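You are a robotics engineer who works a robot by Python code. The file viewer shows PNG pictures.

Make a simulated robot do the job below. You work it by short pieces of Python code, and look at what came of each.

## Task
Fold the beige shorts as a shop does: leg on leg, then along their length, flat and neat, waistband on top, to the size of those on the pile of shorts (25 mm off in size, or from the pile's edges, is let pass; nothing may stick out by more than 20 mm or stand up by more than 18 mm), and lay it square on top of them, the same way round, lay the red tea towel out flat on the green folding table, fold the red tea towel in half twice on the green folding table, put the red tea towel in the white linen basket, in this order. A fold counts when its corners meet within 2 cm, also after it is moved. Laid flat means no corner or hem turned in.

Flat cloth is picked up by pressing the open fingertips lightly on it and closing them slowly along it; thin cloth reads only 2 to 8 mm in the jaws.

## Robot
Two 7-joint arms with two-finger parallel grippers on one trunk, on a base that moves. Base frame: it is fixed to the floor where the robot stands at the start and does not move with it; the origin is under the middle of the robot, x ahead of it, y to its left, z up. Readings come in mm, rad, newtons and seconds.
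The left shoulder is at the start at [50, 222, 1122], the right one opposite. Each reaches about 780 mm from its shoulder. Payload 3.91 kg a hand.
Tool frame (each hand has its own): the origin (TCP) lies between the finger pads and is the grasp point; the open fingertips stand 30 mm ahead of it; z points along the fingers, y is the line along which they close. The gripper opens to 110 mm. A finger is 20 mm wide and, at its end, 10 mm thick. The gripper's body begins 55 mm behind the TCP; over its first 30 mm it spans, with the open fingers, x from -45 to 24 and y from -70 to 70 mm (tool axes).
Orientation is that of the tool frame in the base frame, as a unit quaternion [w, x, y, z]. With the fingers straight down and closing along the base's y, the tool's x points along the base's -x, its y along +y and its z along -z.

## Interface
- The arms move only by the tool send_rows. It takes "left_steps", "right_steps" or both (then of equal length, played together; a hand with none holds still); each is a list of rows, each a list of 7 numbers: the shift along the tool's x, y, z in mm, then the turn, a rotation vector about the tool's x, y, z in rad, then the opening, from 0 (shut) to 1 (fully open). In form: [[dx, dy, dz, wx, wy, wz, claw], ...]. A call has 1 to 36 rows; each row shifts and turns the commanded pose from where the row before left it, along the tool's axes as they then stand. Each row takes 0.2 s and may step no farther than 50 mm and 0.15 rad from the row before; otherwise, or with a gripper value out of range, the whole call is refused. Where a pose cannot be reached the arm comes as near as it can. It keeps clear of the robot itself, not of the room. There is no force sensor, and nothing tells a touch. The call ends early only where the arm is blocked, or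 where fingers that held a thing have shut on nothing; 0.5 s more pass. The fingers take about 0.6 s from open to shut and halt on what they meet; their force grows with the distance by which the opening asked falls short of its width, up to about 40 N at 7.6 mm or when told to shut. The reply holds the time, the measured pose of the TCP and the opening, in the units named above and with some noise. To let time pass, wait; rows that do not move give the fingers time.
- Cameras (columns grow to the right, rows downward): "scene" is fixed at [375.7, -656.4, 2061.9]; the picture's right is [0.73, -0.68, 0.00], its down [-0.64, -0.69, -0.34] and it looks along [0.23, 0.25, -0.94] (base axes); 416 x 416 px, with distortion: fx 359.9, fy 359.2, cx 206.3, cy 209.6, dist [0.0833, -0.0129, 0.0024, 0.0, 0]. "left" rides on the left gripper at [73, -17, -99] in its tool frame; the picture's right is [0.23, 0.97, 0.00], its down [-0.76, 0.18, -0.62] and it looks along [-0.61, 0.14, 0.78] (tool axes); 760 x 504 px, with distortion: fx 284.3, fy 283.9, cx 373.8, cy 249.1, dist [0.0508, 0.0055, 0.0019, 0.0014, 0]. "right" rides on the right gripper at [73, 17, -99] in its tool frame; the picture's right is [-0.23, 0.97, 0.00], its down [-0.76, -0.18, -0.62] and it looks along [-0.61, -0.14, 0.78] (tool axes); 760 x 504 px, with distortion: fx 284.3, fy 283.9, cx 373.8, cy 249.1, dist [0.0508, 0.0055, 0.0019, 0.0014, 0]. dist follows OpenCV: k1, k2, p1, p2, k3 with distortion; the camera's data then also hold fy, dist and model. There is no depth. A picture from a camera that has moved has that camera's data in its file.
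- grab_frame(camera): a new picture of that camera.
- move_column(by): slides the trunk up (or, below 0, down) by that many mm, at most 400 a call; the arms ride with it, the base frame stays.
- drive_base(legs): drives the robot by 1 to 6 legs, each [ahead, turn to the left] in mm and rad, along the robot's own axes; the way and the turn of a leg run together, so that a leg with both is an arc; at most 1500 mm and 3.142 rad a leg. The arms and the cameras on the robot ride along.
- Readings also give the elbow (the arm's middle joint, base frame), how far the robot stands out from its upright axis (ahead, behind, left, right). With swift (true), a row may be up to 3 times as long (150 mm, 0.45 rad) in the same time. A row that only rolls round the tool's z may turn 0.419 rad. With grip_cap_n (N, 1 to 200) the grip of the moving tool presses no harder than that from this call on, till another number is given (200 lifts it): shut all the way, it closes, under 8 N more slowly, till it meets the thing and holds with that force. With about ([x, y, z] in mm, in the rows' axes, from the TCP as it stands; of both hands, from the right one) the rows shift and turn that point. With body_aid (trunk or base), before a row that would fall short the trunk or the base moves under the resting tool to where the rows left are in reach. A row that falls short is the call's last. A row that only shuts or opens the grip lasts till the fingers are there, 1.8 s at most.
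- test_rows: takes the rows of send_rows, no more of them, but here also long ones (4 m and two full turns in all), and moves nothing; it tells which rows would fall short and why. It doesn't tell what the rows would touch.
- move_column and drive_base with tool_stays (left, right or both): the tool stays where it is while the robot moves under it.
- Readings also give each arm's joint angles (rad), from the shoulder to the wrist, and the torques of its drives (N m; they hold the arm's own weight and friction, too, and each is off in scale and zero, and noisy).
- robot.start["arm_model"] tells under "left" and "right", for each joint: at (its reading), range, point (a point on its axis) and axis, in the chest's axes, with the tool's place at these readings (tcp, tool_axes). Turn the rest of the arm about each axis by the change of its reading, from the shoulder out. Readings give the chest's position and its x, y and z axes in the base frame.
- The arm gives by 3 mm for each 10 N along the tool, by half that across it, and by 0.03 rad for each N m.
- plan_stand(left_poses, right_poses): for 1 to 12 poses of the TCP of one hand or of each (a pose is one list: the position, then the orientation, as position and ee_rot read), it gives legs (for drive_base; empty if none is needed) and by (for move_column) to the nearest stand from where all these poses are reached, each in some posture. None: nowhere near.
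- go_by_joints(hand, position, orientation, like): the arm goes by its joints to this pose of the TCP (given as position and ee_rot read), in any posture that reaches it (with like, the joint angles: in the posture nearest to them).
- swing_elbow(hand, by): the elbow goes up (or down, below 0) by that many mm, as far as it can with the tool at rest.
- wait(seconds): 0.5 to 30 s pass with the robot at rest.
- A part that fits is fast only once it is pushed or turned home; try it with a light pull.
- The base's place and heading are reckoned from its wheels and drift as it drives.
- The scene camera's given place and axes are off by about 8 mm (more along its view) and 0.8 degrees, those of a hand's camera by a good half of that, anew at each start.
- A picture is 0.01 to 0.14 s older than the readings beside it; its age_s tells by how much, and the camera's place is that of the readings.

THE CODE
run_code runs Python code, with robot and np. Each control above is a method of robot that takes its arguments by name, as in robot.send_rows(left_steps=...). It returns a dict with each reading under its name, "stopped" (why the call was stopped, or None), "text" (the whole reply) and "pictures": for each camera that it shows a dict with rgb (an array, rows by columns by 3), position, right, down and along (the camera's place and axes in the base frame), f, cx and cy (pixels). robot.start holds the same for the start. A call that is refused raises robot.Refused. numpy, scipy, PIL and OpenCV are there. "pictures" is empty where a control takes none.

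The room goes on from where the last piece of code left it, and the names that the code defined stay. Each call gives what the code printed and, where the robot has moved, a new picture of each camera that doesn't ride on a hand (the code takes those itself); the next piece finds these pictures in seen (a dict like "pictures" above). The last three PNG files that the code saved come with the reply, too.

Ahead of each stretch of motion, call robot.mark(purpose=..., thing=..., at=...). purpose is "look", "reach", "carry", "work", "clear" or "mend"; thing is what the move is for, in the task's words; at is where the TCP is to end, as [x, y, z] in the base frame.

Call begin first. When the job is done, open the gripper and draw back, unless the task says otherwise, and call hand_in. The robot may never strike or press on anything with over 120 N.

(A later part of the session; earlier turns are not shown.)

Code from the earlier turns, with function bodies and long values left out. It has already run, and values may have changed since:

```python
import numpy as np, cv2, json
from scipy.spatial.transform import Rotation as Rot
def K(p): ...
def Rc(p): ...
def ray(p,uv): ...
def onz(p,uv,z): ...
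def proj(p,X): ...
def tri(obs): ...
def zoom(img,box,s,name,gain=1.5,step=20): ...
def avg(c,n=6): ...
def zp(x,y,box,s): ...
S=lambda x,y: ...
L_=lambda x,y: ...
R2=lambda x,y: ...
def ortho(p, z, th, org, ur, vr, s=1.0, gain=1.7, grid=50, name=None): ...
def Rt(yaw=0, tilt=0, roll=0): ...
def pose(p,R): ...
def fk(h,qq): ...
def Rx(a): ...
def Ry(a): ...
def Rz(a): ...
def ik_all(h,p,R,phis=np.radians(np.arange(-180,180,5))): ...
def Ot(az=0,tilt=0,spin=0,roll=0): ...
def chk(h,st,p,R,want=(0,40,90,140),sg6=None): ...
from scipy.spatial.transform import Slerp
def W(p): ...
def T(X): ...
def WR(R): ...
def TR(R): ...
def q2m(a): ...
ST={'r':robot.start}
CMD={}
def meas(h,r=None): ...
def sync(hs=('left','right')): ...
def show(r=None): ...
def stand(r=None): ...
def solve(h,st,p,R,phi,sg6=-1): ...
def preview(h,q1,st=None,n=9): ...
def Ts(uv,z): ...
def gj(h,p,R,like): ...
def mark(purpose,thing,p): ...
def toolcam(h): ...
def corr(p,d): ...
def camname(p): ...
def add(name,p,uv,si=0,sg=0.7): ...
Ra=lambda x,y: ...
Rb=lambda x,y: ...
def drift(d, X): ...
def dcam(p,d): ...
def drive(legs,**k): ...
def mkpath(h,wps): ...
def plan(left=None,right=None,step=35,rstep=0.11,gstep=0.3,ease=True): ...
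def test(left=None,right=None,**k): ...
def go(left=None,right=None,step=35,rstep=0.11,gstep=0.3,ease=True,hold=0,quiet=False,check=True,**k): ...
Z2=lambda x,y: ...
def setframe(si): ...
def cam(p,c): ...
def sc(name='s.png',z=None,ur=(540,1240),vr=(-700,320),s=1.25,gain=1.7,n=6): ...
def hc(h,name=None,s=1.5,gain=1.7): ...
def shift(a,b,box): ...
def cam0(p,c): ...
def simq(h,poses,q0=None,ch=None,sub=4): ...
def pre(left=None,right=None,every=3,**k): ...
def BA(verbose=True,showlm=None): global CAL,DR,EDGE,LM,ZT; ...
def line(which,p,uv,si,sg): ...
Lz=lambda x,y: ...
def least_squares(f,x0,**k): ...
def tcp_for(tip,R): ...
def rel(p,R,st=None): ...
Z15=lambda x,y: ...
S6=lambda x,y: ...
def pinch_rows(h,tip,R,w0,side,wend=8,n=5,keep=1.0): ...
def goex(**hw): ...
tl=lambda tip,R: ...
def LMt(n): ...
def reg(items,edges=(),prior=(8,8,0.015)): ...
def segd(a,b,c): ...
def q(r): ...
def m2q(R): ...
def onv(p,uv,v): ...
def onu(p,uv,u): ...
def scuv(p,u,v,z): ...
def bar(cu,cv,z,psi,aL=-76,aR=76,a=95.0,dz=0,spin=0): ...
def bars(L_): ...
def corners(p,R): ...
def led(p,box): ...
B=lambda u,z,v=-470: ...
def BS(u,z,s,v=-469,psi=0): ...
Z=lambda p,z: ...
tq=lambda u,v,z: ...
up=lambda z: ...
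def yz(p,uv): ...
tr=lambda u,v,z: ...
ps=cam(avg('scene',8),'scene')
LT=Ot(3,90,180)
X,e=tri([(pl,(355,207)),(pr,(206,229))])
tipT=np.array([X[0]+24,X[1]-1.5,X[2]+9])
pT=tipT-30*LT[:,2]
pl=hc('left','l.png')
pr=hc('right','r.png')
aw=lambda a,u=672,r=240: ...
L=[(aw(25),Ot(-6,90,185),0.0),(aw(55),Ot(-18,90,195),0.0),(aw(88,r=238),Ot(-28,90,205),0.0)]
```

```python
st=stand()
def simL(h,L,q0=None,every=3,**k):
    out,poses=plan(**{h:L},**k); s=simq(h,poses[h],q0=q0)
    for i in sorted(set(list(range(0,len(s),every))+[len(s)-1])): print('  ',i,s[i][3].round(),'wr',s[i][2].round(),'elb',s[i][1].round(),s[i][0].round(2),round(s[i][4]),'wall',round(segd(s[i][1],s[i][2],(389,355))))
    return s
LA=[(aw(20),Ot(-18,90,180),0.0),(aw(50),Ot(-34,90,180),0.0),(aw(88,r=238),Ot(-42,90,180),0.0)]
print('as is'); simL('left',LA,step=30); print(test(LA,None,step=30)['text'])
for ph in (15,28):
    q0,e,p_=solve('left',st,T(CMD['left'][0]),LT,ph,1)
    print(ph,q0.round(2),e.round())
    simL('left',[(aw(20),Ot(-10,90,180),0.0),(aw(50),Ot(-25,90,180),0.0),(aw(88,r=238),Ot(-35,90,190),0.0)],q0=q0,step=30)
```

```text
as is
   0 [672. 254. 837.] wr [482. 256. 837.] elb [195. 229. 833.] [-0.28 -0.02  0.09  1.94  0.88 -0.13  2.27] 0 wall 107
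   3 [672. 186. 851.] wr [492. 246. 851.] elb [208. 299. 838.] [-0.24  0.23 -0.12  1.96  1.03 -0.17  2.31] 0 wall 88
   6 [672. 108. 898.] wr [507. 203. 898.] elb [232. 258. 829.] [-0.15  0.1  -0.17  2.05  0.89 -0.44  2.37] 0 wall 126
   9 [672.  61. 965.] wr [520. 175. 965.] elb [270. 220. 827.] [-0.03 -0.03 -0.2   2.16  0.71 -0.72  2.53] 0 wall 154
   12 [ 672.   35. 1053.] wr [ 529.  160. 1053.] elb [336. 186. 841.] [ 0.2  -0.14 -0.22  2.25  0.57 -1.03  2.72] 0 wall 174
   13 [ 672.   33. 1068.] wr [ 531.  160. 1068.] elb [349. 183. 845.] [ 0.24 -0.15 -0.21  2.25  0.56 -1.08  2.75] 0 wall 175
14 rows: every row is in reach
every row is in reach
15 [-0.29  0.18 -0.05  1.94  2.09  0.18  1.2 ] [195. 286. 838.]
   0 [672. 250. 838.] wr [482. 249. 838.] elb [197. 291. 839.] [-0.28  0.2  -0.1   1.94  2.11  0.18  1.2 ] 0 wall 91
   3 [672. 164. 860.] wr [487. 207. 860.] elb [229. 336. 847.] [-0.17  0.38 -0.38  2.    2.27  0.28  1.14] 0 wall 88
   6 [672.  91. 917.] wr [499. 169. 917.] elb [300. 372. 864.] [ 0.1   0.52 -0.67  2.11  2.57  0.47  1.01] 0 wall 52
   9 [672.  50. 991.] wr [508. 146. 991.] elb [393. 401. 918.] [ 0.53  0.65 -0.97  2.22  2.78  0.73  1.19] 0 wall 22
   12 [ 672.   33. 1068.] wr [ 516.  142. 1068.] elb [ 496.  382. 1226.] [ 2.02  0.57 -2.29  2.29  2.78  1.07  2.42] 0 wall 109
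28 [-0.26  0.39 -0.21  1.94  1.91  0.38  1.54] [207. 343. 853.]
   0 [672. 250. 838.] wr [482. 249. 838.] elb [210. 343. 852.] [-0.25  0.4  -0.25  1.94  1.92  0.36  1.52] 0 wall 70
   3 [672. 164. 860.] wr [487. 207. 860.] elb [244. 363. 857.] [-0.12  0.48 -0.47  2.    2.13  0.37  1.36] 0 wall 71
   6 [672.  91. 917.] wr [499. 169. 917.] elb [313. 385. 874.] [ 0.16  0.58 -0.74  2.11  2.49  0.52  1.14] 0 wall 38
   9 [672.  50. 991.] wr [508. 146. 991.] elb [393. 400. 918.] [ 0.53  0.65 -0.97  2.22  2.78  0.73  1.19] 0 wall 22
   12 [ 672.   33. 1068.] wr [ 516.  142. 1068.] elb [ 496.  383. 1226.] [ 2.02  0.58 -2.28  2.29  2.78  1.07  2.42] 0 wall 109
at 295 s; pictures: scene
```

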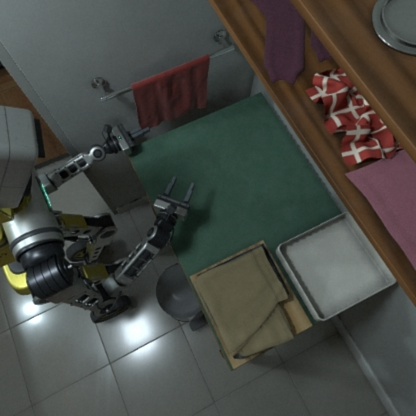

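```python
def simpath(h,st,start,wps,q0,n=6,show_=True):
    """start=(p,R) table frame; wps=[(p,R)], st=(u,v,hd,zc)"""
    o=W(np.array([st[0],st[1],st[3]])); M=WR(Rz(np.radians(st[2]))); out=[]; p0,R0=start; qq=q0
    for p,R in wps:
        sl=Slerp([0,1],Rot.from_matrix([R0,R])); P=[(W(np.array(p0,float)+(np.array(p,float)-p0)*t),WR(sl(t).as_matrix()),0) for t in np.linspace(0,1,n+1)[1:]]
        s=simq(h,P,q0=qq,ch=(o,M)); qq=s[-1][0]
        if show_: print('  ',h[0],s[-1][3].round(),'wr',s[-1][2].round(),'elb',s[-1][1].round(),qq.round(2),'err',round(max(x[4] for x in s)),'maxv',round(max(x[1][1] for x in s)))
        p0,R0=np.array(p,float),R
    return qq,(p0,R0)
def move_stand(pose,s0,s1):
    M0,M1=Rz(np.radians(s0[2])),Rz(np.radians(s1[2])); p,R=pose
    return M1@M0.T@(p-np.array([s0[0],s0[1],s0[3]]))+[s1[0],s1[1],s1[3]],M1@M0.T@R
st=stand(); S2=(282,28,-3,1225)
ql=np.array(ST['r']['left_joint angles']); qr=np.array(ST['r']['right_joint angles'])
ql,pl_=simpath('left',st,(T(CMD['left'][0]),LT),[(w[0],w[1]) for w in LA]+[((660,0,1180),Ot(-42,90,180)),((650,-50,1300),Ot(-45,90,180)),((680,30,1290),Ot(-45,90,180))],ql)
pl_=move_stand(pl_,st,S2); print(pl_[0])
ql2,_=simpath('left',S2,pl_,[((900,70,1290),Ot(-30,90,180)),((1075,75,1275),Ot(-15,90,180)),((950,75,1140),Ot(-35,90,180)),((780,75,980),Ot(-60,90,190)),((670,75,860),Ot(-70,88,205)),((612,75,835),Ot(-65,86,225))],ql)
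qr,pr_=simpath('right',st,(T(CMD['right'][0]),Ot(42,86,180)),[((835,150,875),Ot(40,88,180)),((890,30,1000),Ot(48,88,190)),((885,-80,1180),Ot(40,88,200)),((810,-265,1300),Ot(10,88,215)),((690,-235,1290),Ot(-10,80,225))],qr)
pr_=move_stand(pr_,st,S2)
simpath('right',S2,pr_,[((900,-195,1290),Ot(-5,85,230)),((1075,-195,1275),Ot(0,88,235)),((950,-195,1140),Ot(-10,80,240)),((780,-195,980),Ot(-15,75,250)),((670,-195,860),Ot(-15,70,260)),((600,-195,815),Ot(-15,70,270))],qr);
```

```text
l [672. 189. 850.] wr [491. 248. 850.] elb [208. 299. 839.] [-0.25  0.23 -0.11  1.96  1.04 -0.16  2.31] err 0 maxv 299
   l [672.  87. 922.] wr [514. 193. 922.] elb [247. 249. 827.] [-0.11  0.07 -0.18  2.09  0.85 -0.55  2.42] err 0 maxv 289
   l [ 672.   33. 1068.] wr [ 531.  160. 1068.] elb [350. 186. 844.] [ 0.24 -0.14 -0.21  2.26  0.56 -1.08  2.76] err 0 maxv 236
   l [ 660.    0. 1180.] wr [ 523.  132. 1175.] elb [431. 135. 901.] [ 0.59 -0.32 -0.25  2.26  0.37 -1.38  2.92] err 4 maxv 177
   l [ 650.  -50. 1300.] wr [ 552.  114. 1278.] elb [509. 136. 993.] [ 1.02 -0.32 -0.21  2.    0.54 -1.42  2.92] err 25 maxv 136
   l [ 680.   30. 1290.] wr [ 556.  174. 1284.] elb [ 514.  140. 1000.] [ 1.05 -0.32  0.    2.03  0.54 -1.6   2.92] err 22 maxv 140
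[ 753.438   23.695 1390.1  ]
   l [ 900.   70. 1290.] wr [ 735.  165. 1290.] elb [ 571.  159. 1053.] [ 0.86 -0.26  0.02  1.75  0.31 -1.13  2.81] err 4 maxv 159
   l [1075.   75. 1275.] wr [ 891.  124. 1275.] elb [ 626.  168. 1171.] [ 1.31 -0.23  0.14  0.7   0.05 -0.45  2.9 ] err 0 maxv 168
   l [ 950.   75. 1140.] wr [ 794.  184. 1140.] elb [ 542.  216. 1004.] [ 0.67 -0.07 -0.05  1.46  0.76 -0.72  2.5 ] err 0 maxv 216
   l [780.  75. 980.] wr [685. 240. 980.] elb [402. 267. 933.] [ 0.13  0.08 -0.04  1.68  1.49 -0.96  2.03] err 0 maxv 267
   l [670.  75. 860.] wr [605. 253. 867.] elb [324. 275. 929.] [-0.14  0.09 -0.03  1.56  1.69 -1.14  1.86] err 0 maxv 275
   l [612.  75. 835.] wr [532. 247. 848.] elb [259. 268. 940.] [-0.36  0.06 -0.02  1.68  1.68 -1.05  2.1 ] err 0 maxv 274
   r [835. 150. 875.] wr [690.  28. 882.] elb [ 478. -162.  929.] [ 0.8  -0.11 -0.98  0.85  1.39  0.1   2.35] err 0 maxv -148
   r [ 890.   30. 1000.] wr [ 763. -111. 1007.] elb [ 508. -239.  964.] [ 0.94  0.13 -0.69  1.04  1.59 -0.41  2.04] err 0 maxv -173
   r [ 885.  -80. 1180.] wr [ 740. -202. 1187.] elb [ 522. -325. 1043.] [ 1.21  0.43 -0.7   1.33  1.21 -0.61  2.62] err 0 maxv -262
   r [ 810. -265. 1300.] wr [ 623. -298. 1307.] elb [ 481. -405. 1080.] [ 1.29  0.74 -0.47  1.7   0.72 -1.07  2.92] err 0 maxv -347
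   r [ 690. -235. 1290.] wr [ 506. -202. 1323.] elb [ 518. -351. 1075.] [ 1.31  0.51 -0.37  2.14  0.3  -1.92  2.92] err 0 maxv -351
   r [ 900. -195. 1290.] wr [ 711. -178. 1307.] elb [ 562. -325. 1107.] [ 1.07  0.43 -0.56  1.78  0.09 -1.22  2.92] err 0 maxv -325
   r [1075. -195. 1275.] wr [ 885. -195. 1282.] elb [ 613. -244. 1197.] [ 1.42  0.15 -0.68  0.65  0.2  -0.44  2.69] err 0 maxv -244
   r [ 950. -195. 1140.] wr [ 766. -162. 1173.] elb [ 541. -298. 1052.] [ 0.86  0.34 -0.62  1.53 -0.18 -0.99  2.92] err 0 maxv -262
   r [ 780. -195.  980.] wr [ 603. -147. 1029.] elb [ 373. -304.  952.] [ 0.15  0.4  -0.54  2.01 -0.6  -1.06  2.92] err 0 maxv -304
   r [ 670. -195.  860.] wr [ 498. -149.  925.] elb [ 233. -262.  947.] [-0.36  0.26 -0.4   1.99 -0.96 -0.74  2.92] err 0 maxv -262
   r [ 600. -195.  815.] wr [ 428. -149.  880.] elb [ 157. -149.  980.] [-0.66 -0.13 -0.09  1.94 -1.43 -0.25  2.92] err 0 maxv -149
at 295 s; pictures: none, as the robot has not moved
```

```python
ql=np.array(ST['r']['left_joint angles']); qr=np.array(ST['r']['right_joint angles'])
LA=[(aw(20),Ot(-18,90,180),0.0),(aw(50),Ot(-35,90,180),0.0),(aw(88,r=238),Ot(-46,90,180),0.0)]
ql,pl_=simpath('left',st,(T(CMD['left'][0]),LT),[(w[0],w[1]) for w in LA],ql)
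qr,pr_=simpath('right',st,(T(CMD['right'][0]),Ot(42,86,180)),[((835,150,875),Ot(44,88,180)),((890,20,1030),Ot(52,88,190))],qr)
S1=(st[0],st[1],st[2],1230); S2=(282,28,-3,1230)
pl_=move_stand(pl_,st,S1); pr_=move_stand(pr_,st,S1); print(pl_[0],pr_[0])
ql,pl_=simpath('left',S1,pl_,[((690,-30,1250),Ot(-58,96,178)),((720,-40,1310),Ot(-62,100,176)),((740,60,1300),Ot(-62,98,178))],ql)
qr,pr_=simpath('right',S1,pr_,[((870,-180,1250),Ot(35,92,200)),((800,-285,1310),Ot(25,92,210)),((745,-200,1300),Ot(20,90,215))],qr)
pl_=move_stand(pl_,S1,S2); pr_=move_stand(pr_,S1,S2)
simpath('left',S2,pl_,[((950,70,1295),Ot(-40,94,180)),((1075,75,1275),Ot(-20,90,180)),((950,75,1140),Ot(-42,90,185)),((780,75,980),Ot(-62,90,195)),((670,75,860),Ot(-70,88,210)),((612,75,835),Ot(-65,86,235))],ql)
simpath('right',S2,pr_,[((950,-195,1295),Ot(12,90,220)),((1075,-195,1275),Ot(8,88,225)),((950,-195,1140),Ot(8,82,235)),((780,-195,980),Ot(5,75,250)),((670,-195,860),Ot(0,70,260)),((600,-195,815),Ot(0,70,270))],qr);
```

```text
l [672. 189. 850.] wr [491. 248. 850.] elb [208. 299. 839.] [-0.25  0.23 -0.11  1.96  1.04 -0.16  2.31] err 0 maxv 299
   l [672.  87. 922.] wr [516. 196. 922.] elb [250. 257. 828.] [-0.1   0.09 -0.19  2.09  0.88 -0.55  2.42] err 0 maxv 290
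   l [ 672.   33. 1068.] wr [ 540.  170. 1068.] elb [361. 211. 845.] [ 0.28 -0.06 -0.21  2.23  0.68 -1.06  2.77] err 0 maxv 247
   r [835. 150. 875.] wr [698.  18. 882.] elb [ 449. -124.  913.] [ 0.67 -0.27 -0.47  0.82  1.68 -0.24  1.55] err 0 maxv -124
   r [ 890.   20. 1030.] wr [ 773. -130. 1037.] elb [ 513. -236.  971.] [ 0.97  0.11 -0.56  1.04  1.56 -0.58  2.01] err 0 maxv -156
[ 672.      33.145 1172.794] [ 890.    20.  1135.1]
   l [ 690.  -30. 1250.] wr [ 590.  130. 1230.] elb [434. 184. 993.] [ 0.57 -0.15 -0.26  2.02  0.83 -1.06  2.73] err 0 maxv 206
   l [ 720.  -40. 1310.] wr [ 632.  125. 1277.] elb [ 480.  176. 1037.] [ 0.79 -0.18 -0.21  1.82  0.96 -1.04  2.66] err 0 maxv 182
   l [ 740.   60. 1300.] wr [ 652.  226. 1274.] elb [ 487.  233. 1037.] [ 0.8   0.   -0.02  1.8   1.21 -1.18  2.61] err 0 maxv 233
   r [ 870. -180. 1250.] wr [ 714. -289. 1243.] elb [ 477. -364. 1097.] [ 0.95  0.57 -0.45  1.46  1.3  -0.59  2.42] err 0 maxv -263
   r [ 800. -285. 1310.] wr [ 628. -365. 1303.] elb [ 417. -439. 1121.] [ 0.87  0.89 -0.28  1.75  1.19 -0.68  2.6 ] err 0 maxv -379
   r [ 745. -200. 1300.] wr [ 566. -265. 1300.] elb [ 437. -396. 1078.] [ 0.78  0.68 -0.24  2.12  0.64 -1.01  2.92] err 0 maxv -396
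   l [ 950.   70. 1295.] wr [ 805.  192. 1282.] elb [ 600.  220. 1080.] [ 0.98 -0.04 -0.05  1.44  0.76 -0.91  2.68] err 0 maxv 235
   l [1075.   75. 1275.] wr [ 896.  140. 1275.] elb [ 631.  190. 1174.] [ 1.31 -0.14 -0.01  0.69  0.36 -0.46  2.79] err 0 maxv 215
   l [ 950.   75. 1140.] wr [ 809.  202. 1140.] elb [ 551.  238. 1016.] [ 0.7   0.01 -0.08  1.39  1.01 -0.76  2.45] err 0 maxv 238
   l [780.  75. 980.] wr [691. 243. 980.] elb [406. 269. 939.] [ 0.14  0.09 -0.04  1.64  1.52 -1.    2.08] err 0 maxv 269
   l [670.  75. 860.] wr [605. 253. 867.] elb [325. 274. 933.] [-0.13  0.09 -0.03  1.54  1.69 -1.14  1.93] err 0 maxv 274
   l [612.  75. 835.] wr [532. 247. 848.] elb [260. 267. 944.] [-0.35  0.05 -0.02  1.66  1.69 -1.06  2.26] err 0 maxv 273
   r [ 950. -195. 1295.] wr [ 764. -234. 1295.] elb [ 561. -326. 1111.] [ 1.06  0.43 -0.46  1.53  0.47 -0.78  2.74] err 0 maxv -326
   r [1075. -195. 1275.] wr [ 887. -221. 1282.] elb [ 612. -252. 1200.] [ 1.41  0.17 -0.62  0.63  0.64 -0.38  2.4 ] err 0 maxv -252
   r [ 950. -195. 1140.] wr [ 764. -221. 1166.] elb [ 521. -330. 1054.] [ 0.8   0.46 -0.55  1.54  0.24 -0.67  2.68] err 0 maxv -273
   r [ 780. -195.  980.] wr [ 597. -211. 1029.] elb [ 356. -364.  986.] [ 0.11  0.62 -0.48  2.03 -0.23 -0.7   2.78] err 0 maxv -340
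   r [ 670. -195.  860.] wr [ 491. -195.  925.] elb [ 237. -323.  973.] [-0.36  0.48 -0.4   2.   -0.77 -0.53  2.89] err 0 maxv -323
   r [ 600. -195.  815.] wr [ 421. -195.  880.] elb [ 157. -245.  985.] [-0.65  0.2  -0.17  1.94 -1.23 -0.19  2.92] err 0 maxv -245
at 295 s; pictures: none, as the robot has not moved
```

```python
LA=[(aw(20),Ot(-18,90,180),0.0),(aw(50),Ot(-35,90,180),0.0),(aw(86,r=238),Ot(-44,90,180),0.0)]
mark('carry','red tea towel',LA[-1][0])
go(LA,None,step=26,hold=3)
pl=hc('left','l.png'); pr=hc('right','r.png')
raw=avg('scene',8); zoom(raw,(85,30,250,200),6,'s.png',1.8,10); ps=cam(raw,'scene')
```

```text
18 rows
t 298.4 base [210.  12.] -0.1 chest z 1125.2
left [ 672.9   34.1 1059.7] err [0.9 0.5 0.3] 0.1 w 1.9 elb [350. 205. 843.] q [ 0.25 -0.08 -0.22  2.23  0.64 -1.03  2.76]
right [690.2 -59.8 929.9] err [ 0.2  0.2 -0.1] 0.3 w 56.0 elb [ 292. -258.  832.] q [ 0.04  0.17 -0.2   2.03  0.94 -0.68  2.48]
at 298 s; pictures: scene, l.png, r.png, s.png
```

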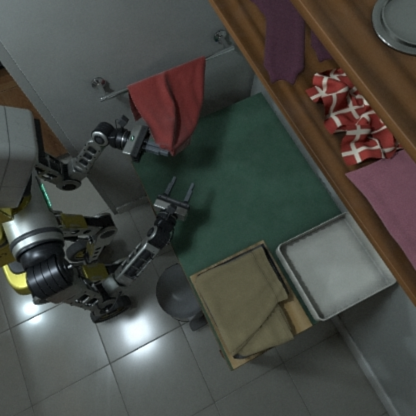

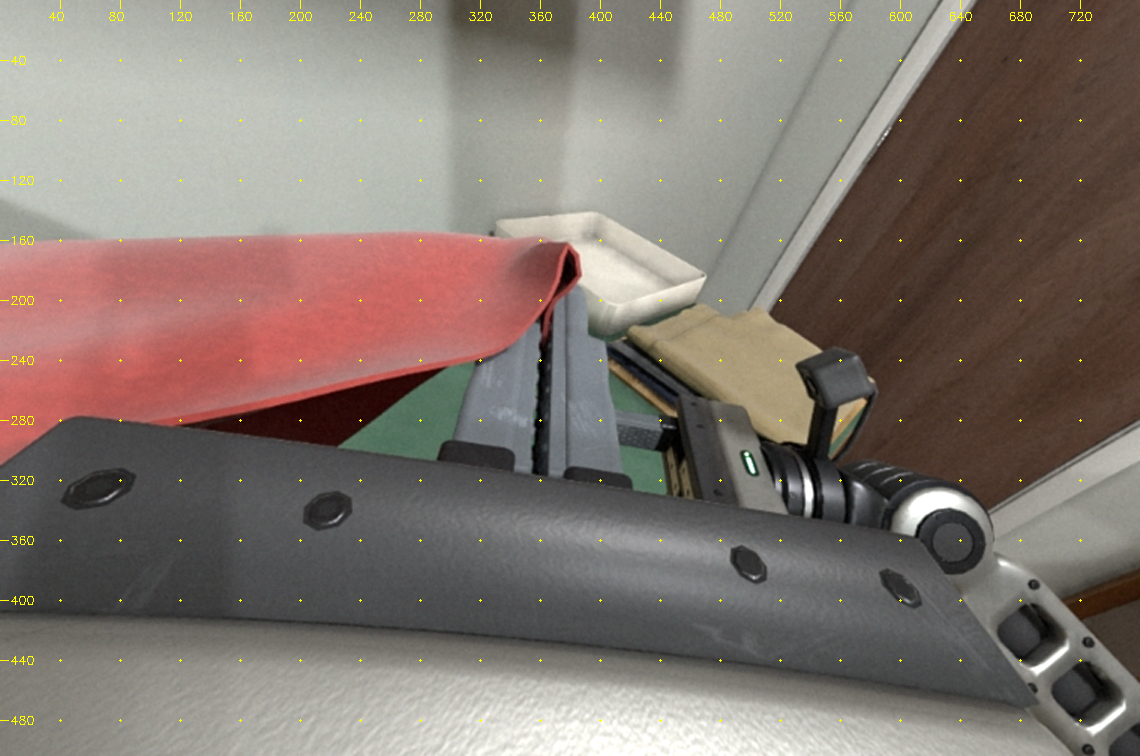

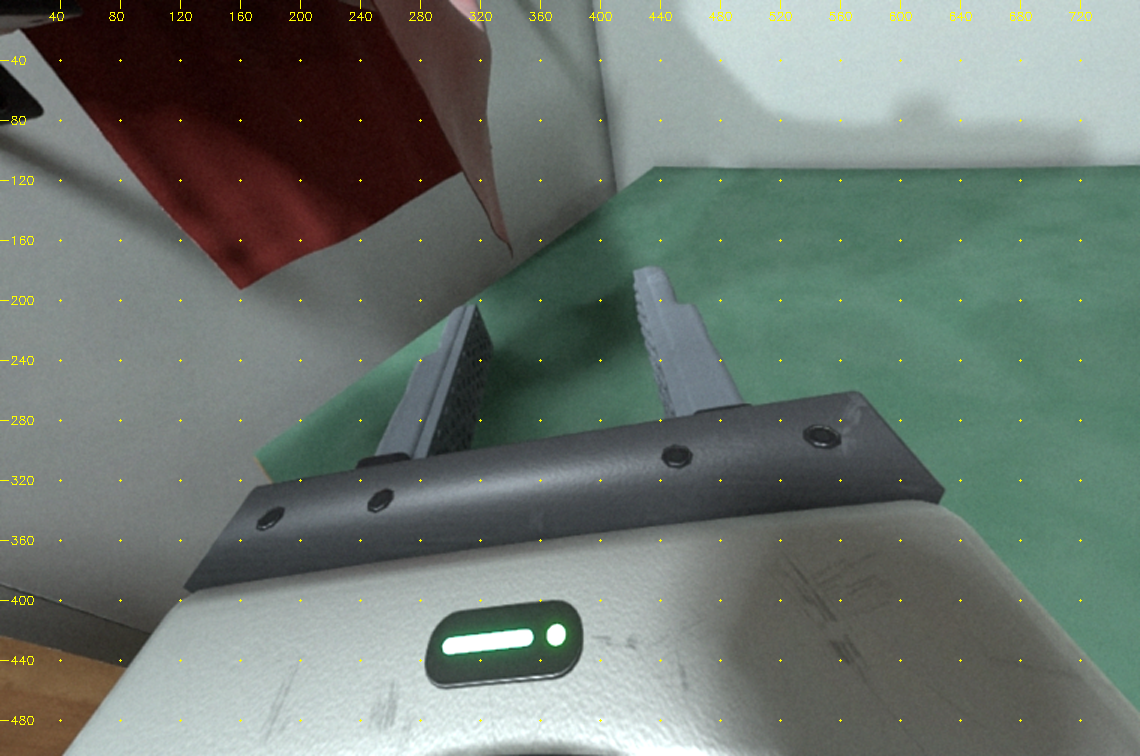

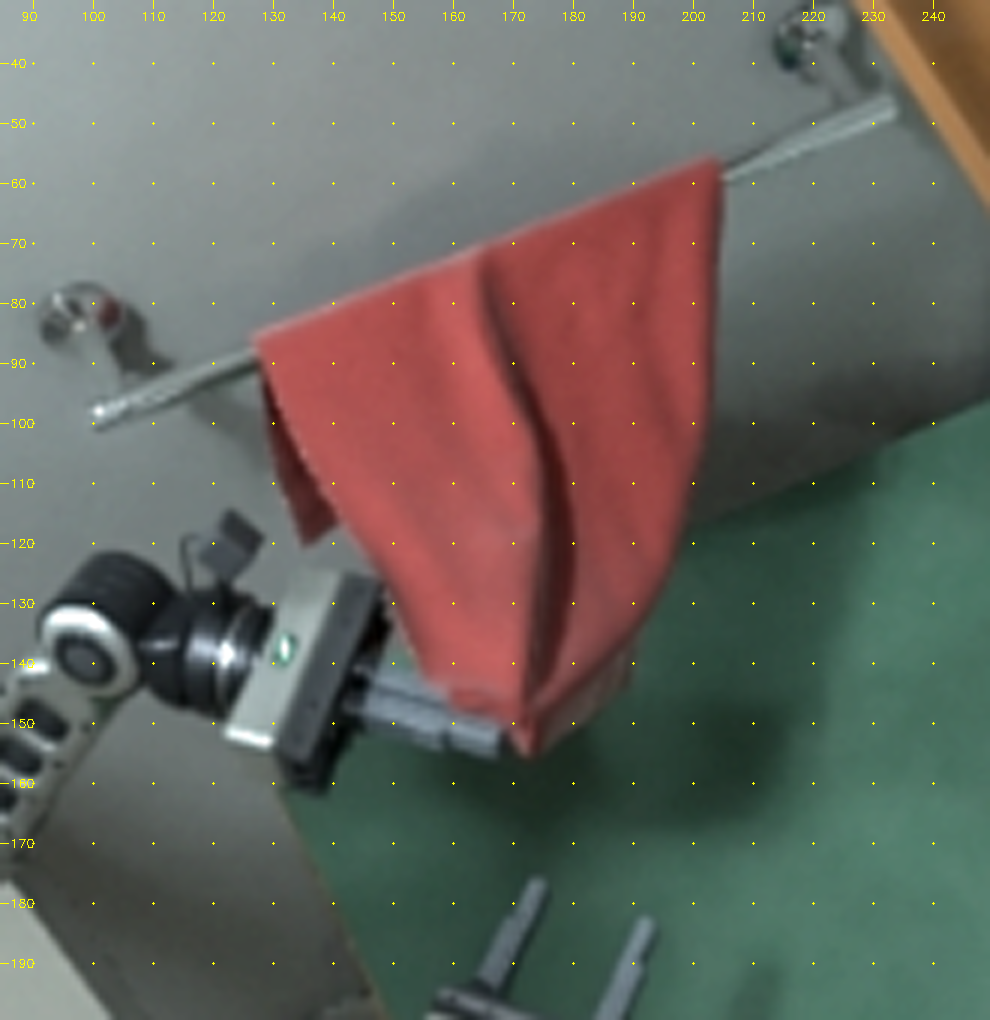

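```python
prG=pr
C,e=tri([(pr,(341,172)),(ps,(189,144))]); print(C,e)
zoom(pr,(260,60,400,200),6,'r0.png',2.0,10)
RT=Ot(46,88,180)
Rr=[(C+[0,0,18]-RT[:,2]*62,RT,0.4)]
pre(None,Rr,every=2,step=25)
```

```text
[805.505 108.498 873.425] [1.3, 1.3]
r 0 tcp [697. -49. 927.] wr [ 557. -176.  939.] elb [ 299. -252.  832.] [ 0.07  0.15 -0.23  1.99  0.94 -0.67  2.47] 0
r 2 tcp [721.  -7. 915.] wr [ 584. -138.  925.] elb [ 324. -228.  835.] [ 0.16  0.08 -0.3   1.83  0.93 -0.6   2.41] 0
r 4 tcp [745.  34. 902.] wr [ 611. -100.  911.] elb [ 351. -207.  841.] [ 0.25  0.01 -0.37  1.65  0.97 -0.52  2.33] 0
r 6 tcp [762.  64. 894.] wr [631. -73. 900.] elb [ 373. -193.  850.] [ 0.33 -0.03 -0.43  1.5   1.04 -0.45  2.25] 0
7 rows: every row is in reach
at 298 s; pictures: scene, r0.png
```

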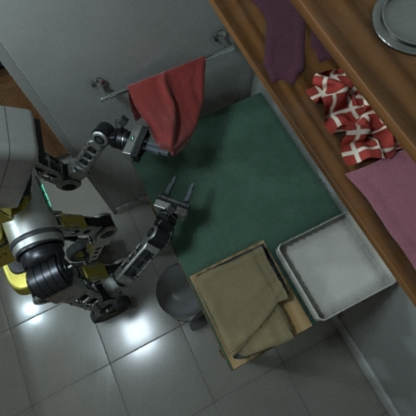

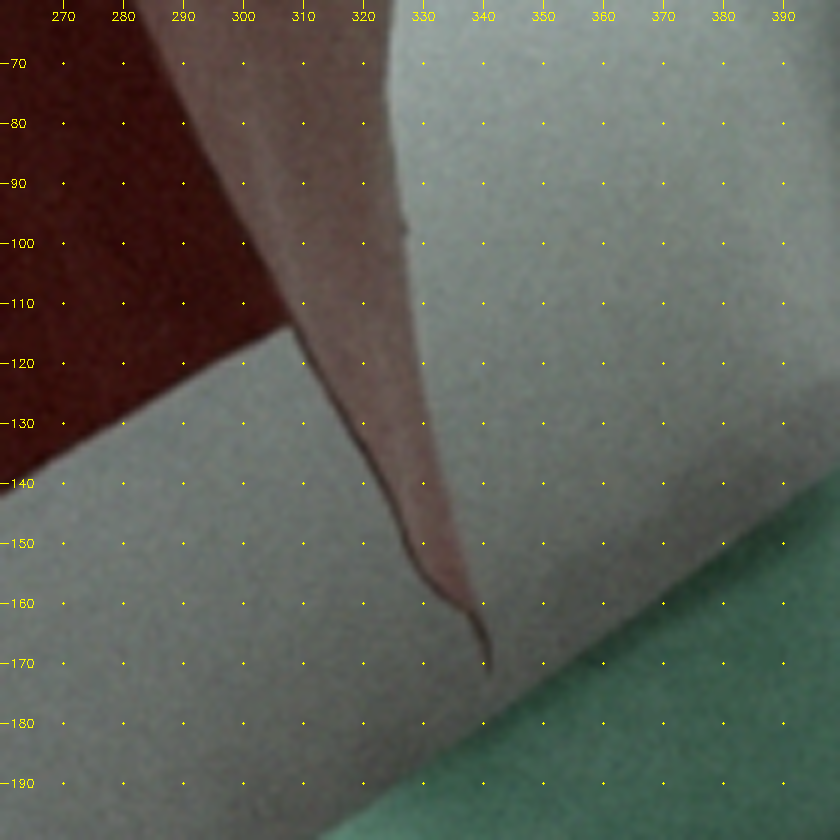

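```python
Rr=[(C+[0,0,15]-RT[:,2]*62,RT,0.38)]
mark('reach','red tea towel',C+[0,0,13])
go(None,Rr,step=25)
pr=hc('right','r.png')
raw=avg('scene',8); zoom(raw,(130,100,230,200),9,'s.png',1.8,10); ps=cam(raw,'scene')
```

```text
7 rows
t 300.3 base [210.  12.] -0.1 chest z 1125.2
left [ 672.9   34.1 1059.5] err [0.9 0.5 0.1] 0.1 w 1.9 elb [350. 205. 843.] q [ 0.25 -0.08 -0.22  2.23  0.64 -1.03  2.76]
right [762.7  63.8 890.7] err [ 0.2 -0.1  0.1] 0.2 w 42.0 elb [ 372. -190.  849.] q [ 0.32 -0.04 -0.42  1.49  1.05 -0.46  2.22]
at 300 s; pictures: scene, r.png, s.png
```

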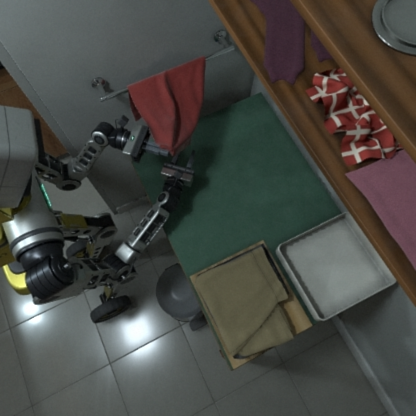

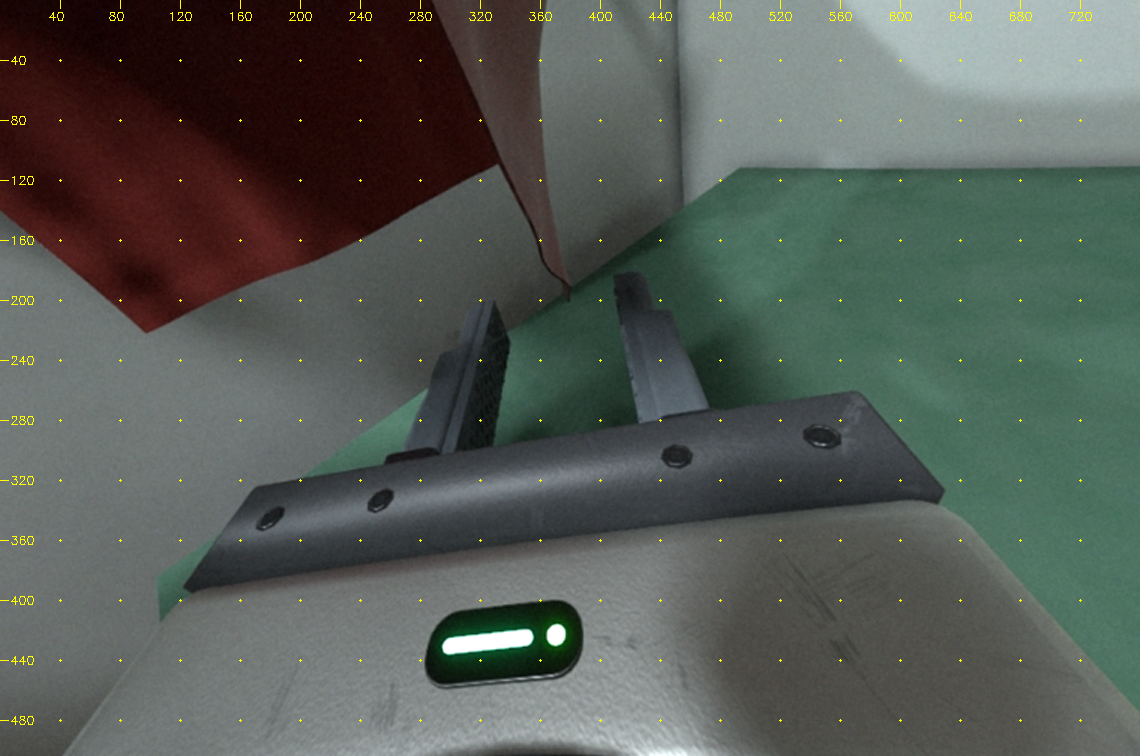

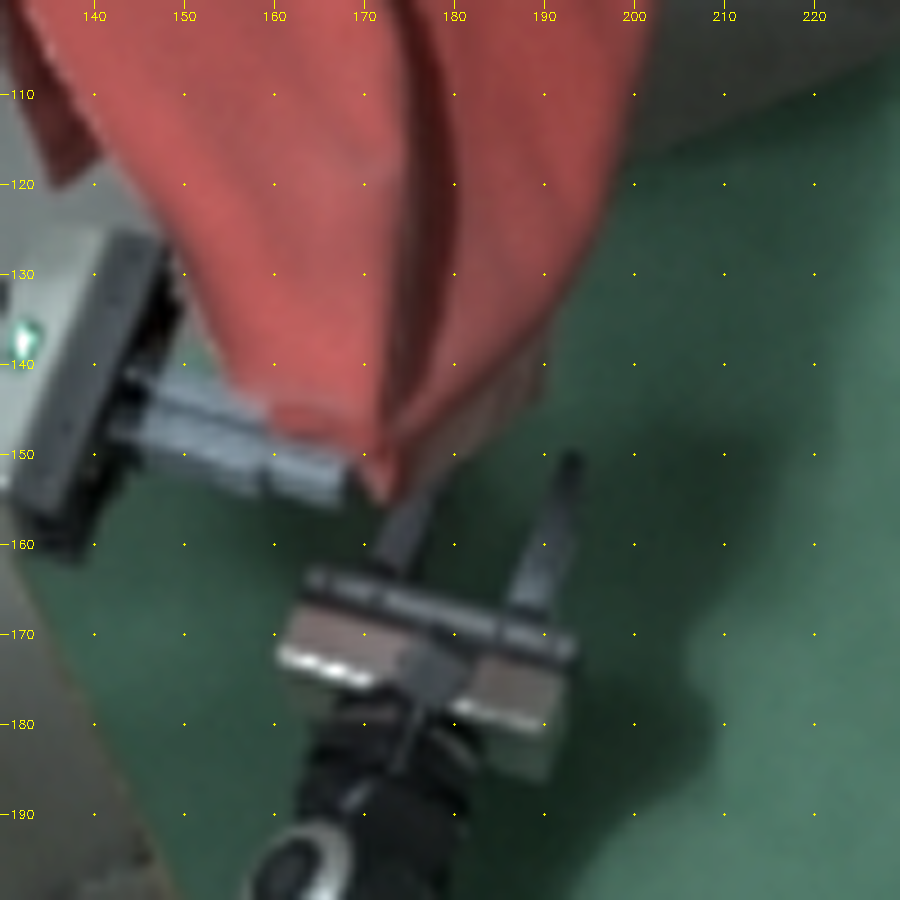

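```python
C2,e=tri([(pr,(379.5,200.5)),(prG,(341,172)),(ps,(189,144))]); print(C2,e, tri([(pr,(379.5,200.5)),(prG,(341,172))]))
pG=C2+[0,0,12]-RT[:,2]*8-RT[:,1]*2
go(None,[(pG,RT,0.34),(pG,RT,0.0)],step=20,gstep=0.11,hold=2)
pr=hc('right','r.png')
```

```text
[805.761 107.594 874.18 ] [1.4, 0.9, 1.9] (array([809.782, 111.369, 871.152]), [0.5, 0.5])
9 rows
t 302.9 base [210.  12.] -0.1 chest z 1125.3
left [ 672.9   34.1 1059.5] err [0.9 0.5 0.1] 0.1 w 1.9 elb [350. 205. 843.] q [ 0.25 -0.08 -0.22  2.23  0.64 -1.03  2.76]
right [799.2 103.  886.5] err [ 0.4 -0.3  0. ] 0.2 w 1.9 elb [ 413. -167.  873.] q [ 0.48 -0.12 -0.48  1.23  1.18 -0.35  2.1 ]
at 303 s; pictures: scene, r.png
```

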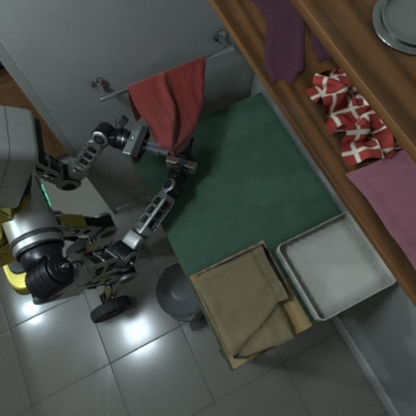

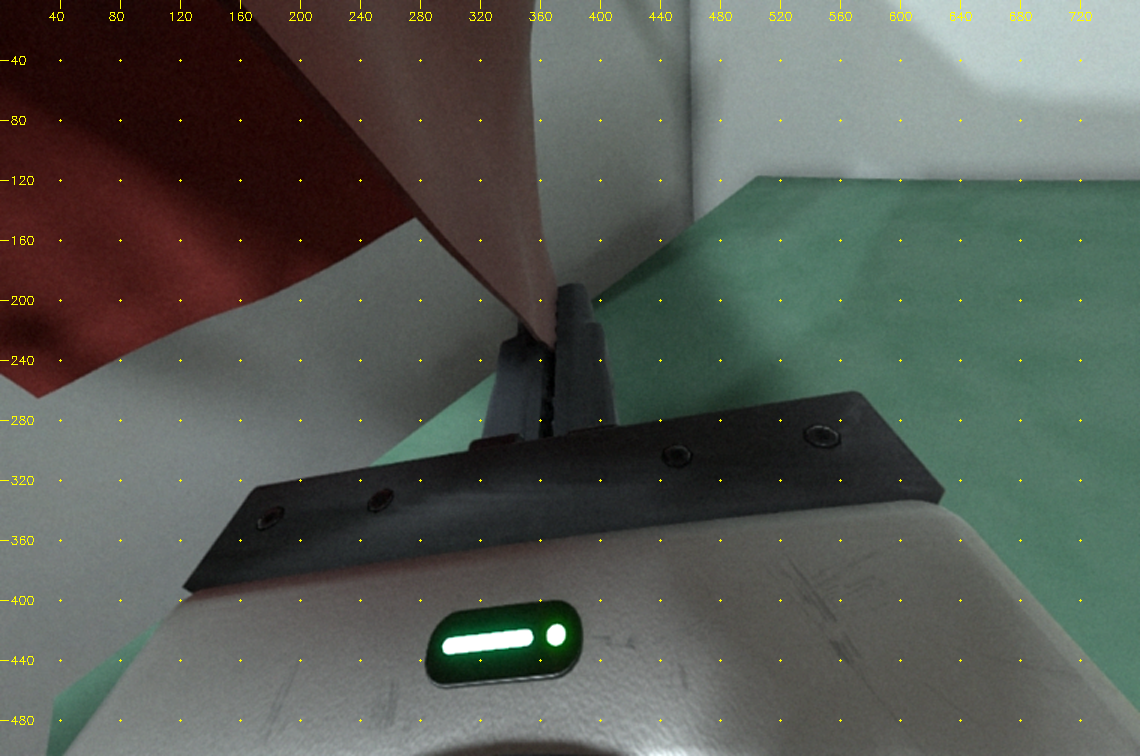

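```python
mark('carry','red tea towel',(720,-50,1325))
ST['r']=robot.move_column(by=105); sync(); show()
L=[((676,12,1195),Ot(-50,92,180),0.0),((690,-28,1262),Ot(-58,97,178),0.0),((712,-55,1325),Ot(-62,101,176),0.0)]
Rr=[((890,-5,1120),Ot(50,88,188),0.0),((900,-140,1250),Ot(40,92,200),0.0),((868,-235,1325),Ot(30,94,208),0.0)]
def hemd(l,r): return np.linalg.norm((l[0]+l[1]@np.array([5,0,30.]))-(r[0]+r[1]@np.array([10,0,-12.])))
out,poses=plan(L,Rr,step=26); print([int(hemd(a,b)) for a,b in zip(poses['left'],poses['right'])])
pre(L,Rr,every=4,step=26)
```

```text
t 304.7 base [210.  12.] -0.1 chest z 1229.7
left [ 673.    33.9 1163.8] err [0. 0. 0.] 0.0 w 1.9 elb [350. 204. 947.] q [ 0.25 -0.08 -0.22  2.23  0.64 -1.04  2.75]
right [799.5 103.1 990.5] err [0. 0. 0.] 0.0 w 1.9 elb [ 413. -169.  978.] q [ 0.49 -0.11 -0.48  1.23  1.18 -0.35  2.11]
[206, 201, 198, 197, 197, 198, 198, 199, 199, 199, 199, 200, 201, 202, 204, 206, 206, 205, 203, 203, 203]
l 0 tcp [ 673.   33. 1165.] wr [ 537.  166. 1165.] elb [351. 205. 947.] [ 0.25 -0.08 -0.22  2.23  0.65 -1.04  2.75] 0
l 4 tcp [ 673.   23. 1179.] wr [ 545.  163. 1175.] elb [366. 204. 953.] [ 0.3  -0.08 -0.23  2.2   0.7  -1.05  2.75] 0
l 8 tcp [ 677.    8. 1201.] wr [ 558.  156. 1192.] elb [388. 199. 963.] [ 0.39 -0.1  -0.24  2.16  0.74 -1.07  2.75] 0
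l 12 tcp [ 685.  -13. 1236.] wr [ 577.  142. 1218.] elb [418. 189. 982.] [ 0.51 -0.14 -0.25  2.08  0.8  -1.07  2.74] 0
l 16 tcp [ 695.  -36. 1279.] wr [ 599.  125. 1252.] elb [ 451.  174. 1009.] [ 0.65 -0.18 -0.25  1.97  0.85 -1.06  2.73] 0
l 20 tcp [ 712.  -55. 1325.] wr [ 624.  110. 1289.] elb [ 481.  162. 1044.] [ 0.81 -0.23 -0.24  1.82  0.9  -1.03  2.7 ] 0
r 0 tcp [ 809.   96. 1000.] wr [ 677.  -41. 1007.] elb [ 422. -173.  982.] [ 0.52 -0.1  -0.48  1.22  1.19 -0.37  2.11] 0
r 4 tcp [ 865.   42. 1068.] wr [ 739.  -99. 1074.] elb [ 474. -202. 1022.] [ 0.74 -0.   -0.41  1.13  1.33 -0.53  2.06] 0
r 8 tcp [ 894.  -21. 1137.] wr [ 769. -164. 1142.] elb [ 502. -236. 1058.] [ 0.89  0.11 -0.36  1.11  1.39 -0.67  2.05] 0
r 12 tcp [ 901.  -94. 1208.] wr [ 763. -224. 1207.] elb [ 509. -277. 1079.] [ 0.96  0.24 -0.32  1.22  1.33 -0.71  2.14] 0
r 16 tcp [ 895. -168. 1274.] wr [ 744. -282. 1266.] elb [ 508. -316. 1102.] [ 1.03  0.38 -0.27  1.3   1.26 -0.75  2.21] 0
r 20 tcp [ 868. -235. 1325.] wr [ 704. -330. 1312.] elb [ 494. -355. 1115.] [ 1.04  0.52 -0.22  1.44  1.17 -0.79  2.32] 0
21 rows: every row is in reach
at 305 s; pictures: scene
```

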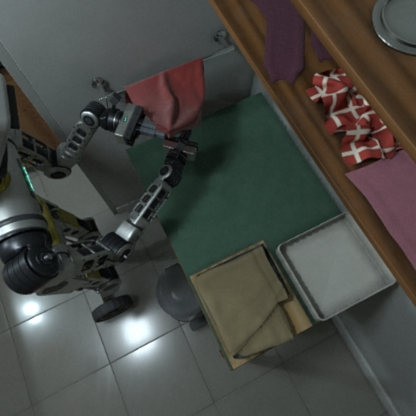

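```python
Rr=[((905,-10,1120),Ot(50,88,188),0.0),((918,-152,1250),Ot(40,92,200),0.0),((882,-255,1325),Ot(30,94,208),0.0)]
out,poses=plan(L,Rr,step=26); print([int(hemd(a,b)) for a,b in zip(poses['left'],poses['right'])])
go(L,Rr,step=26,hold=4)
pl=hc('left','l.png'); pr=hc('right','r.png')
raw=avg('scene',6); zoom(raw,(100,60,330,290),4.5,'s.png',1.8,20); ps=cam(raw,'scene')
```

```text
[207, 204, 203, 204, 206, 208, 211, 212, 213, 214, 216, 217, 219, 221, 223, 226, 228, 228, 228, 227, 227, 227]
26 rows
t 310.4 base [210.  12.] -0.1 chest z 1230.5
left [ 711.4  -54.9 1325.7] err [-0.6  0.1  0.7] 0.2 w 1.9 elb [ 479.  158. 1044.] q [ 0.8  -0.24 -0.22  1.83  0.89 -1.04  2.69]
right [ 881.5 -254.5 1326.3] err [-0.5  0.5  1.3] 0.4 w 1.9 elb [ 498. -356. 1125.] q [ 1.08  0.52 -0.21  1.33  1.26 -0.79  2.2 ]
at 315 s; pictures: scene, l.png, r.png, s.png
```

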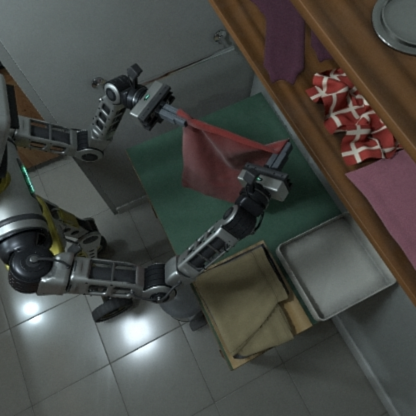

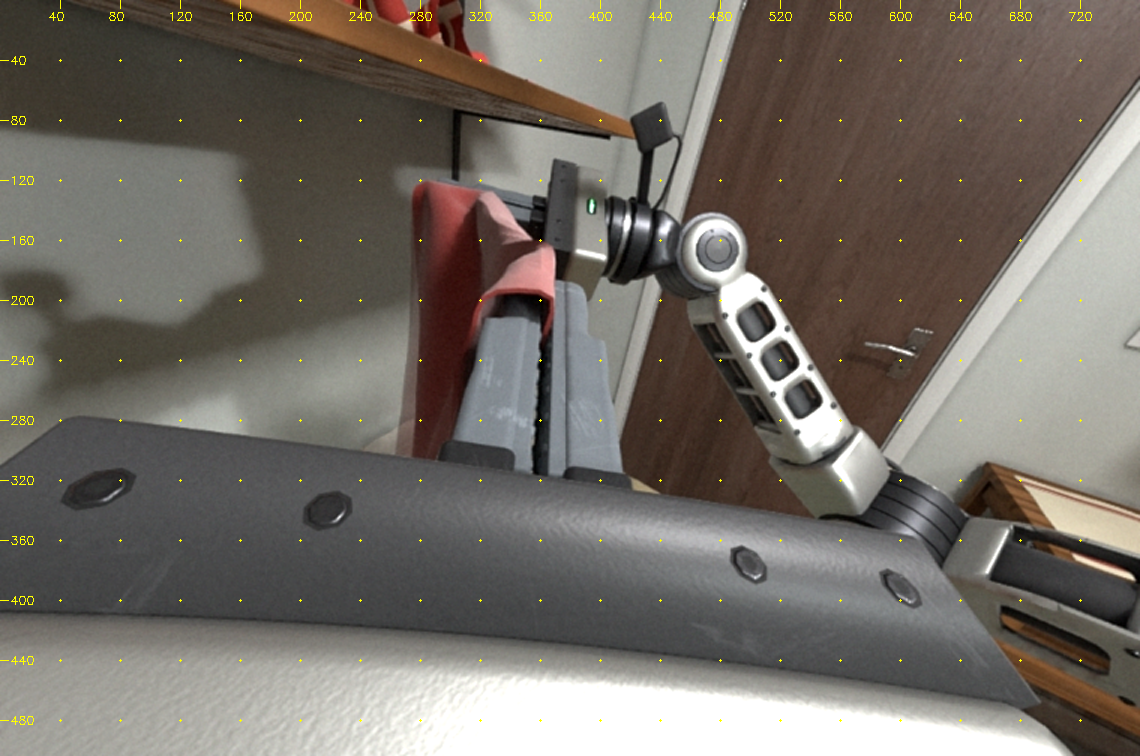

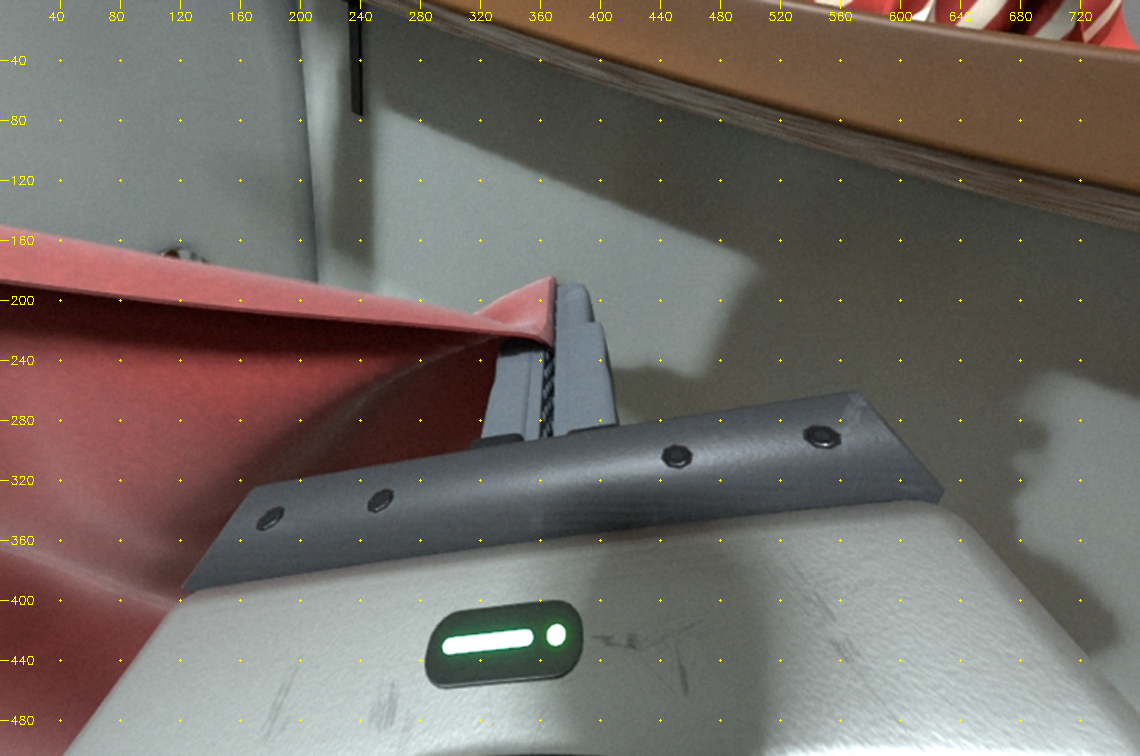

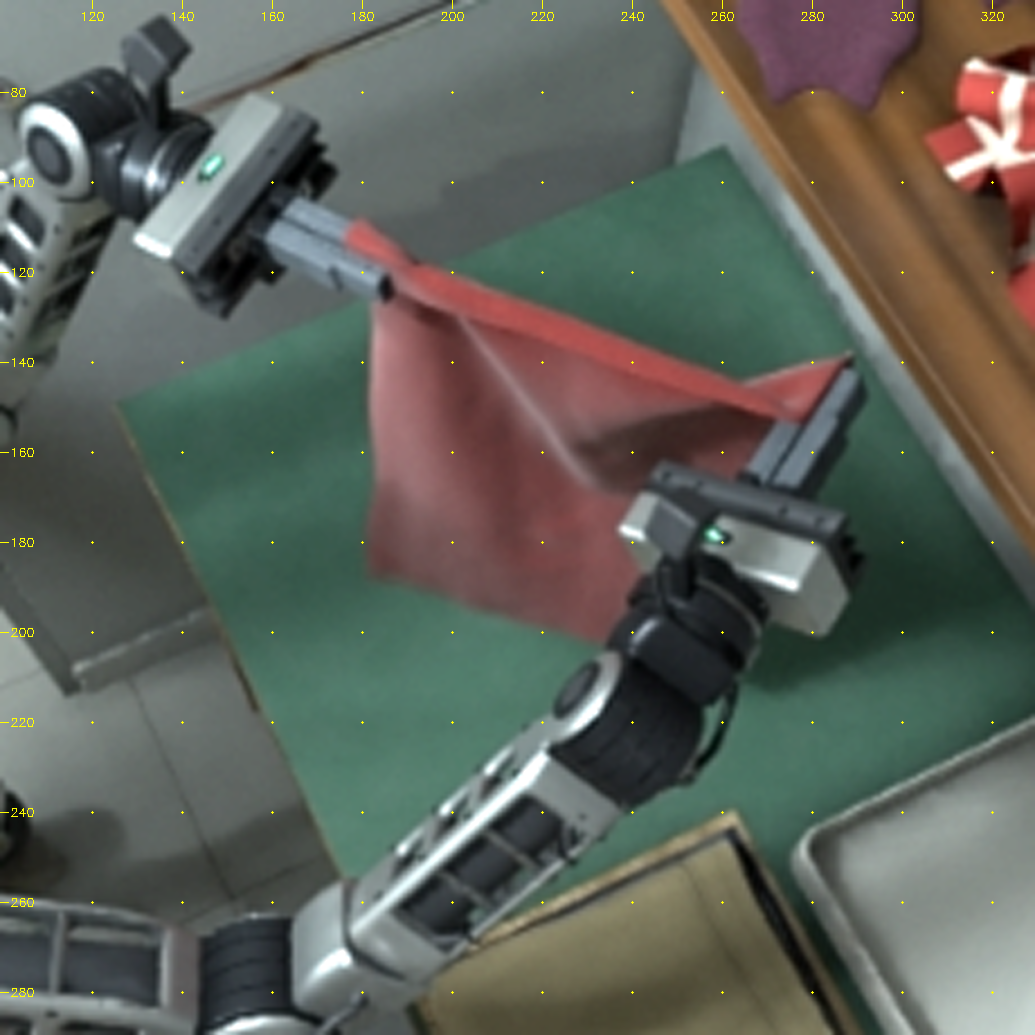

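```python
r_=ray(ps,(182,188)); print([ (ps['position']+r_*(z-ps['position'][2])/r_[2]).round().tolist() for z in (830,850,870)])
L=[((770,10,1312),Ot(-55,97,178),0.0),((830,52,1296),Ot(-45,94,180),0.0)]
Rr=[((862,-222,1312),Ot(22,92,214),0.0),((842,-205,1296),Ot(14,90,220),0.0)]
out,poses=plan(L,Rr,step=20); print([int(hemd(a,b)) for a,b in zip(poses['left'],poses['right'])])
pre(L,Rr,every=4,step=20)
```

```text
[[708.0, -22.0, 830.0], [705.0, -30.0, 850.0], [702.0, -38.0, 870.0]]
[225, 221, 219, 217, 216, 217, 219, 224, 230, 233]
l 0 tcp [ 718.  -47. 1324.] wr [ 628.  117. 1289.] elb [ 481.  163. 1045.] [ 0.81 -0.23 -0.21  1.82  0.9  -1.05  2.69] 0
l 4 tcp [ 766.    6. 1313.] wr [ 659.  162. 1289.] elb [ 495.  191. 1053.] [ 0.86 -0.13 -0.12  1.73  0.93 -1.08  2.67] 0
l 8 tcp [ 823.   48. 1298.] wr [ 692.  184. 1284.] elb [ 505.  205. 1064.] [ 0.91 -0.09 -0.07  1.59  0.84 -1.03  2.68] 0
l 9 tcp [ 830.   52. 1296.] wr [ 696.  186. 1283.] elb [ 506.  206. 1066.] [ 0.92 -0.09 -0.07  1.57  0.83 -1.02  2.67] 0
r 0 tcp [ 880. -251. 1324.] wr [ 714. -343. 1311.] elb [ 497. -357. 1122.] [ 1.07  0.53 -0.22  1.36  1.21 -0.79  2.25] 0
r 4 tcp [ 863. -224. 1313.] wr [ 688. -296. 1306.] elb [ 490. -353. 1104.] [ 0.99  0.51 -0.27  1.57  0.85 -0.79  2.51] 0
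r 8 tcp [ 844. -206. 1298.] wr [ 661. -255. 1297.] elb [ 485. -341. 1085.] [ 0.93  0.47 -0.29  1.74  0.52 -0.9   2.68] 0
r 9 tcp [ 842. -205. 1296.] wr [ 658. -251. 1296.] elb [ 485. -340. 1083.] [ 0.92  0.47 -0.29  1.75  0.48 -0.92  2.69] 0
10 rows: every row is in reach
at 315 s; pictures: scene
```

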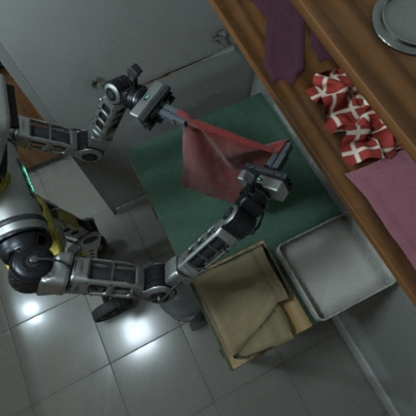

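```python
Rr=[((862,-224,1312),Ot(22,92,214),0.0),((842,-195,1296),Ot(14,90,220),0.0)]
mark('carry','red tea towel',(1060,-75,1275))
go(L,Rr,step=20,quiet=True)
r=drive([[52.0,-0.04]]); print(r['stopped'])
raw=avg('scene',8); zoom(raw,(140,40,350,250),5,'s.png',1.8,10); ps=cam(raw,'scene')
pl=hc('left','l.png'); pr=hc('right','r.png')
```

```text
STOPPED stopped in leg 1: the robot was blocked; the commanded pose is now the measured one
t 321.7 base [264.  10.] -2.1 chest z 1229.5
left [ 880.8   25.  1297.4] err [0. 0. 0.] 0.0 w 1.9 elb [ 565.  193. 1066.] q [ 0.92 -0.08 -0.07  1.57  0.83 -1.01  2.68]
right [ 882.3 -222.9 1297.3] err [0. 0. 0.] 0.0 w 1.9 elb [ 525. -340. 1078.] q [ 0.92  0.42 -0.28  1.76  0.45 -0.94  2.68]
stopped in leg 1: the robot was blocked; the commanded pose is now the measured one
at 322 s; pictures: scene, s.png, l.png, r.png
```

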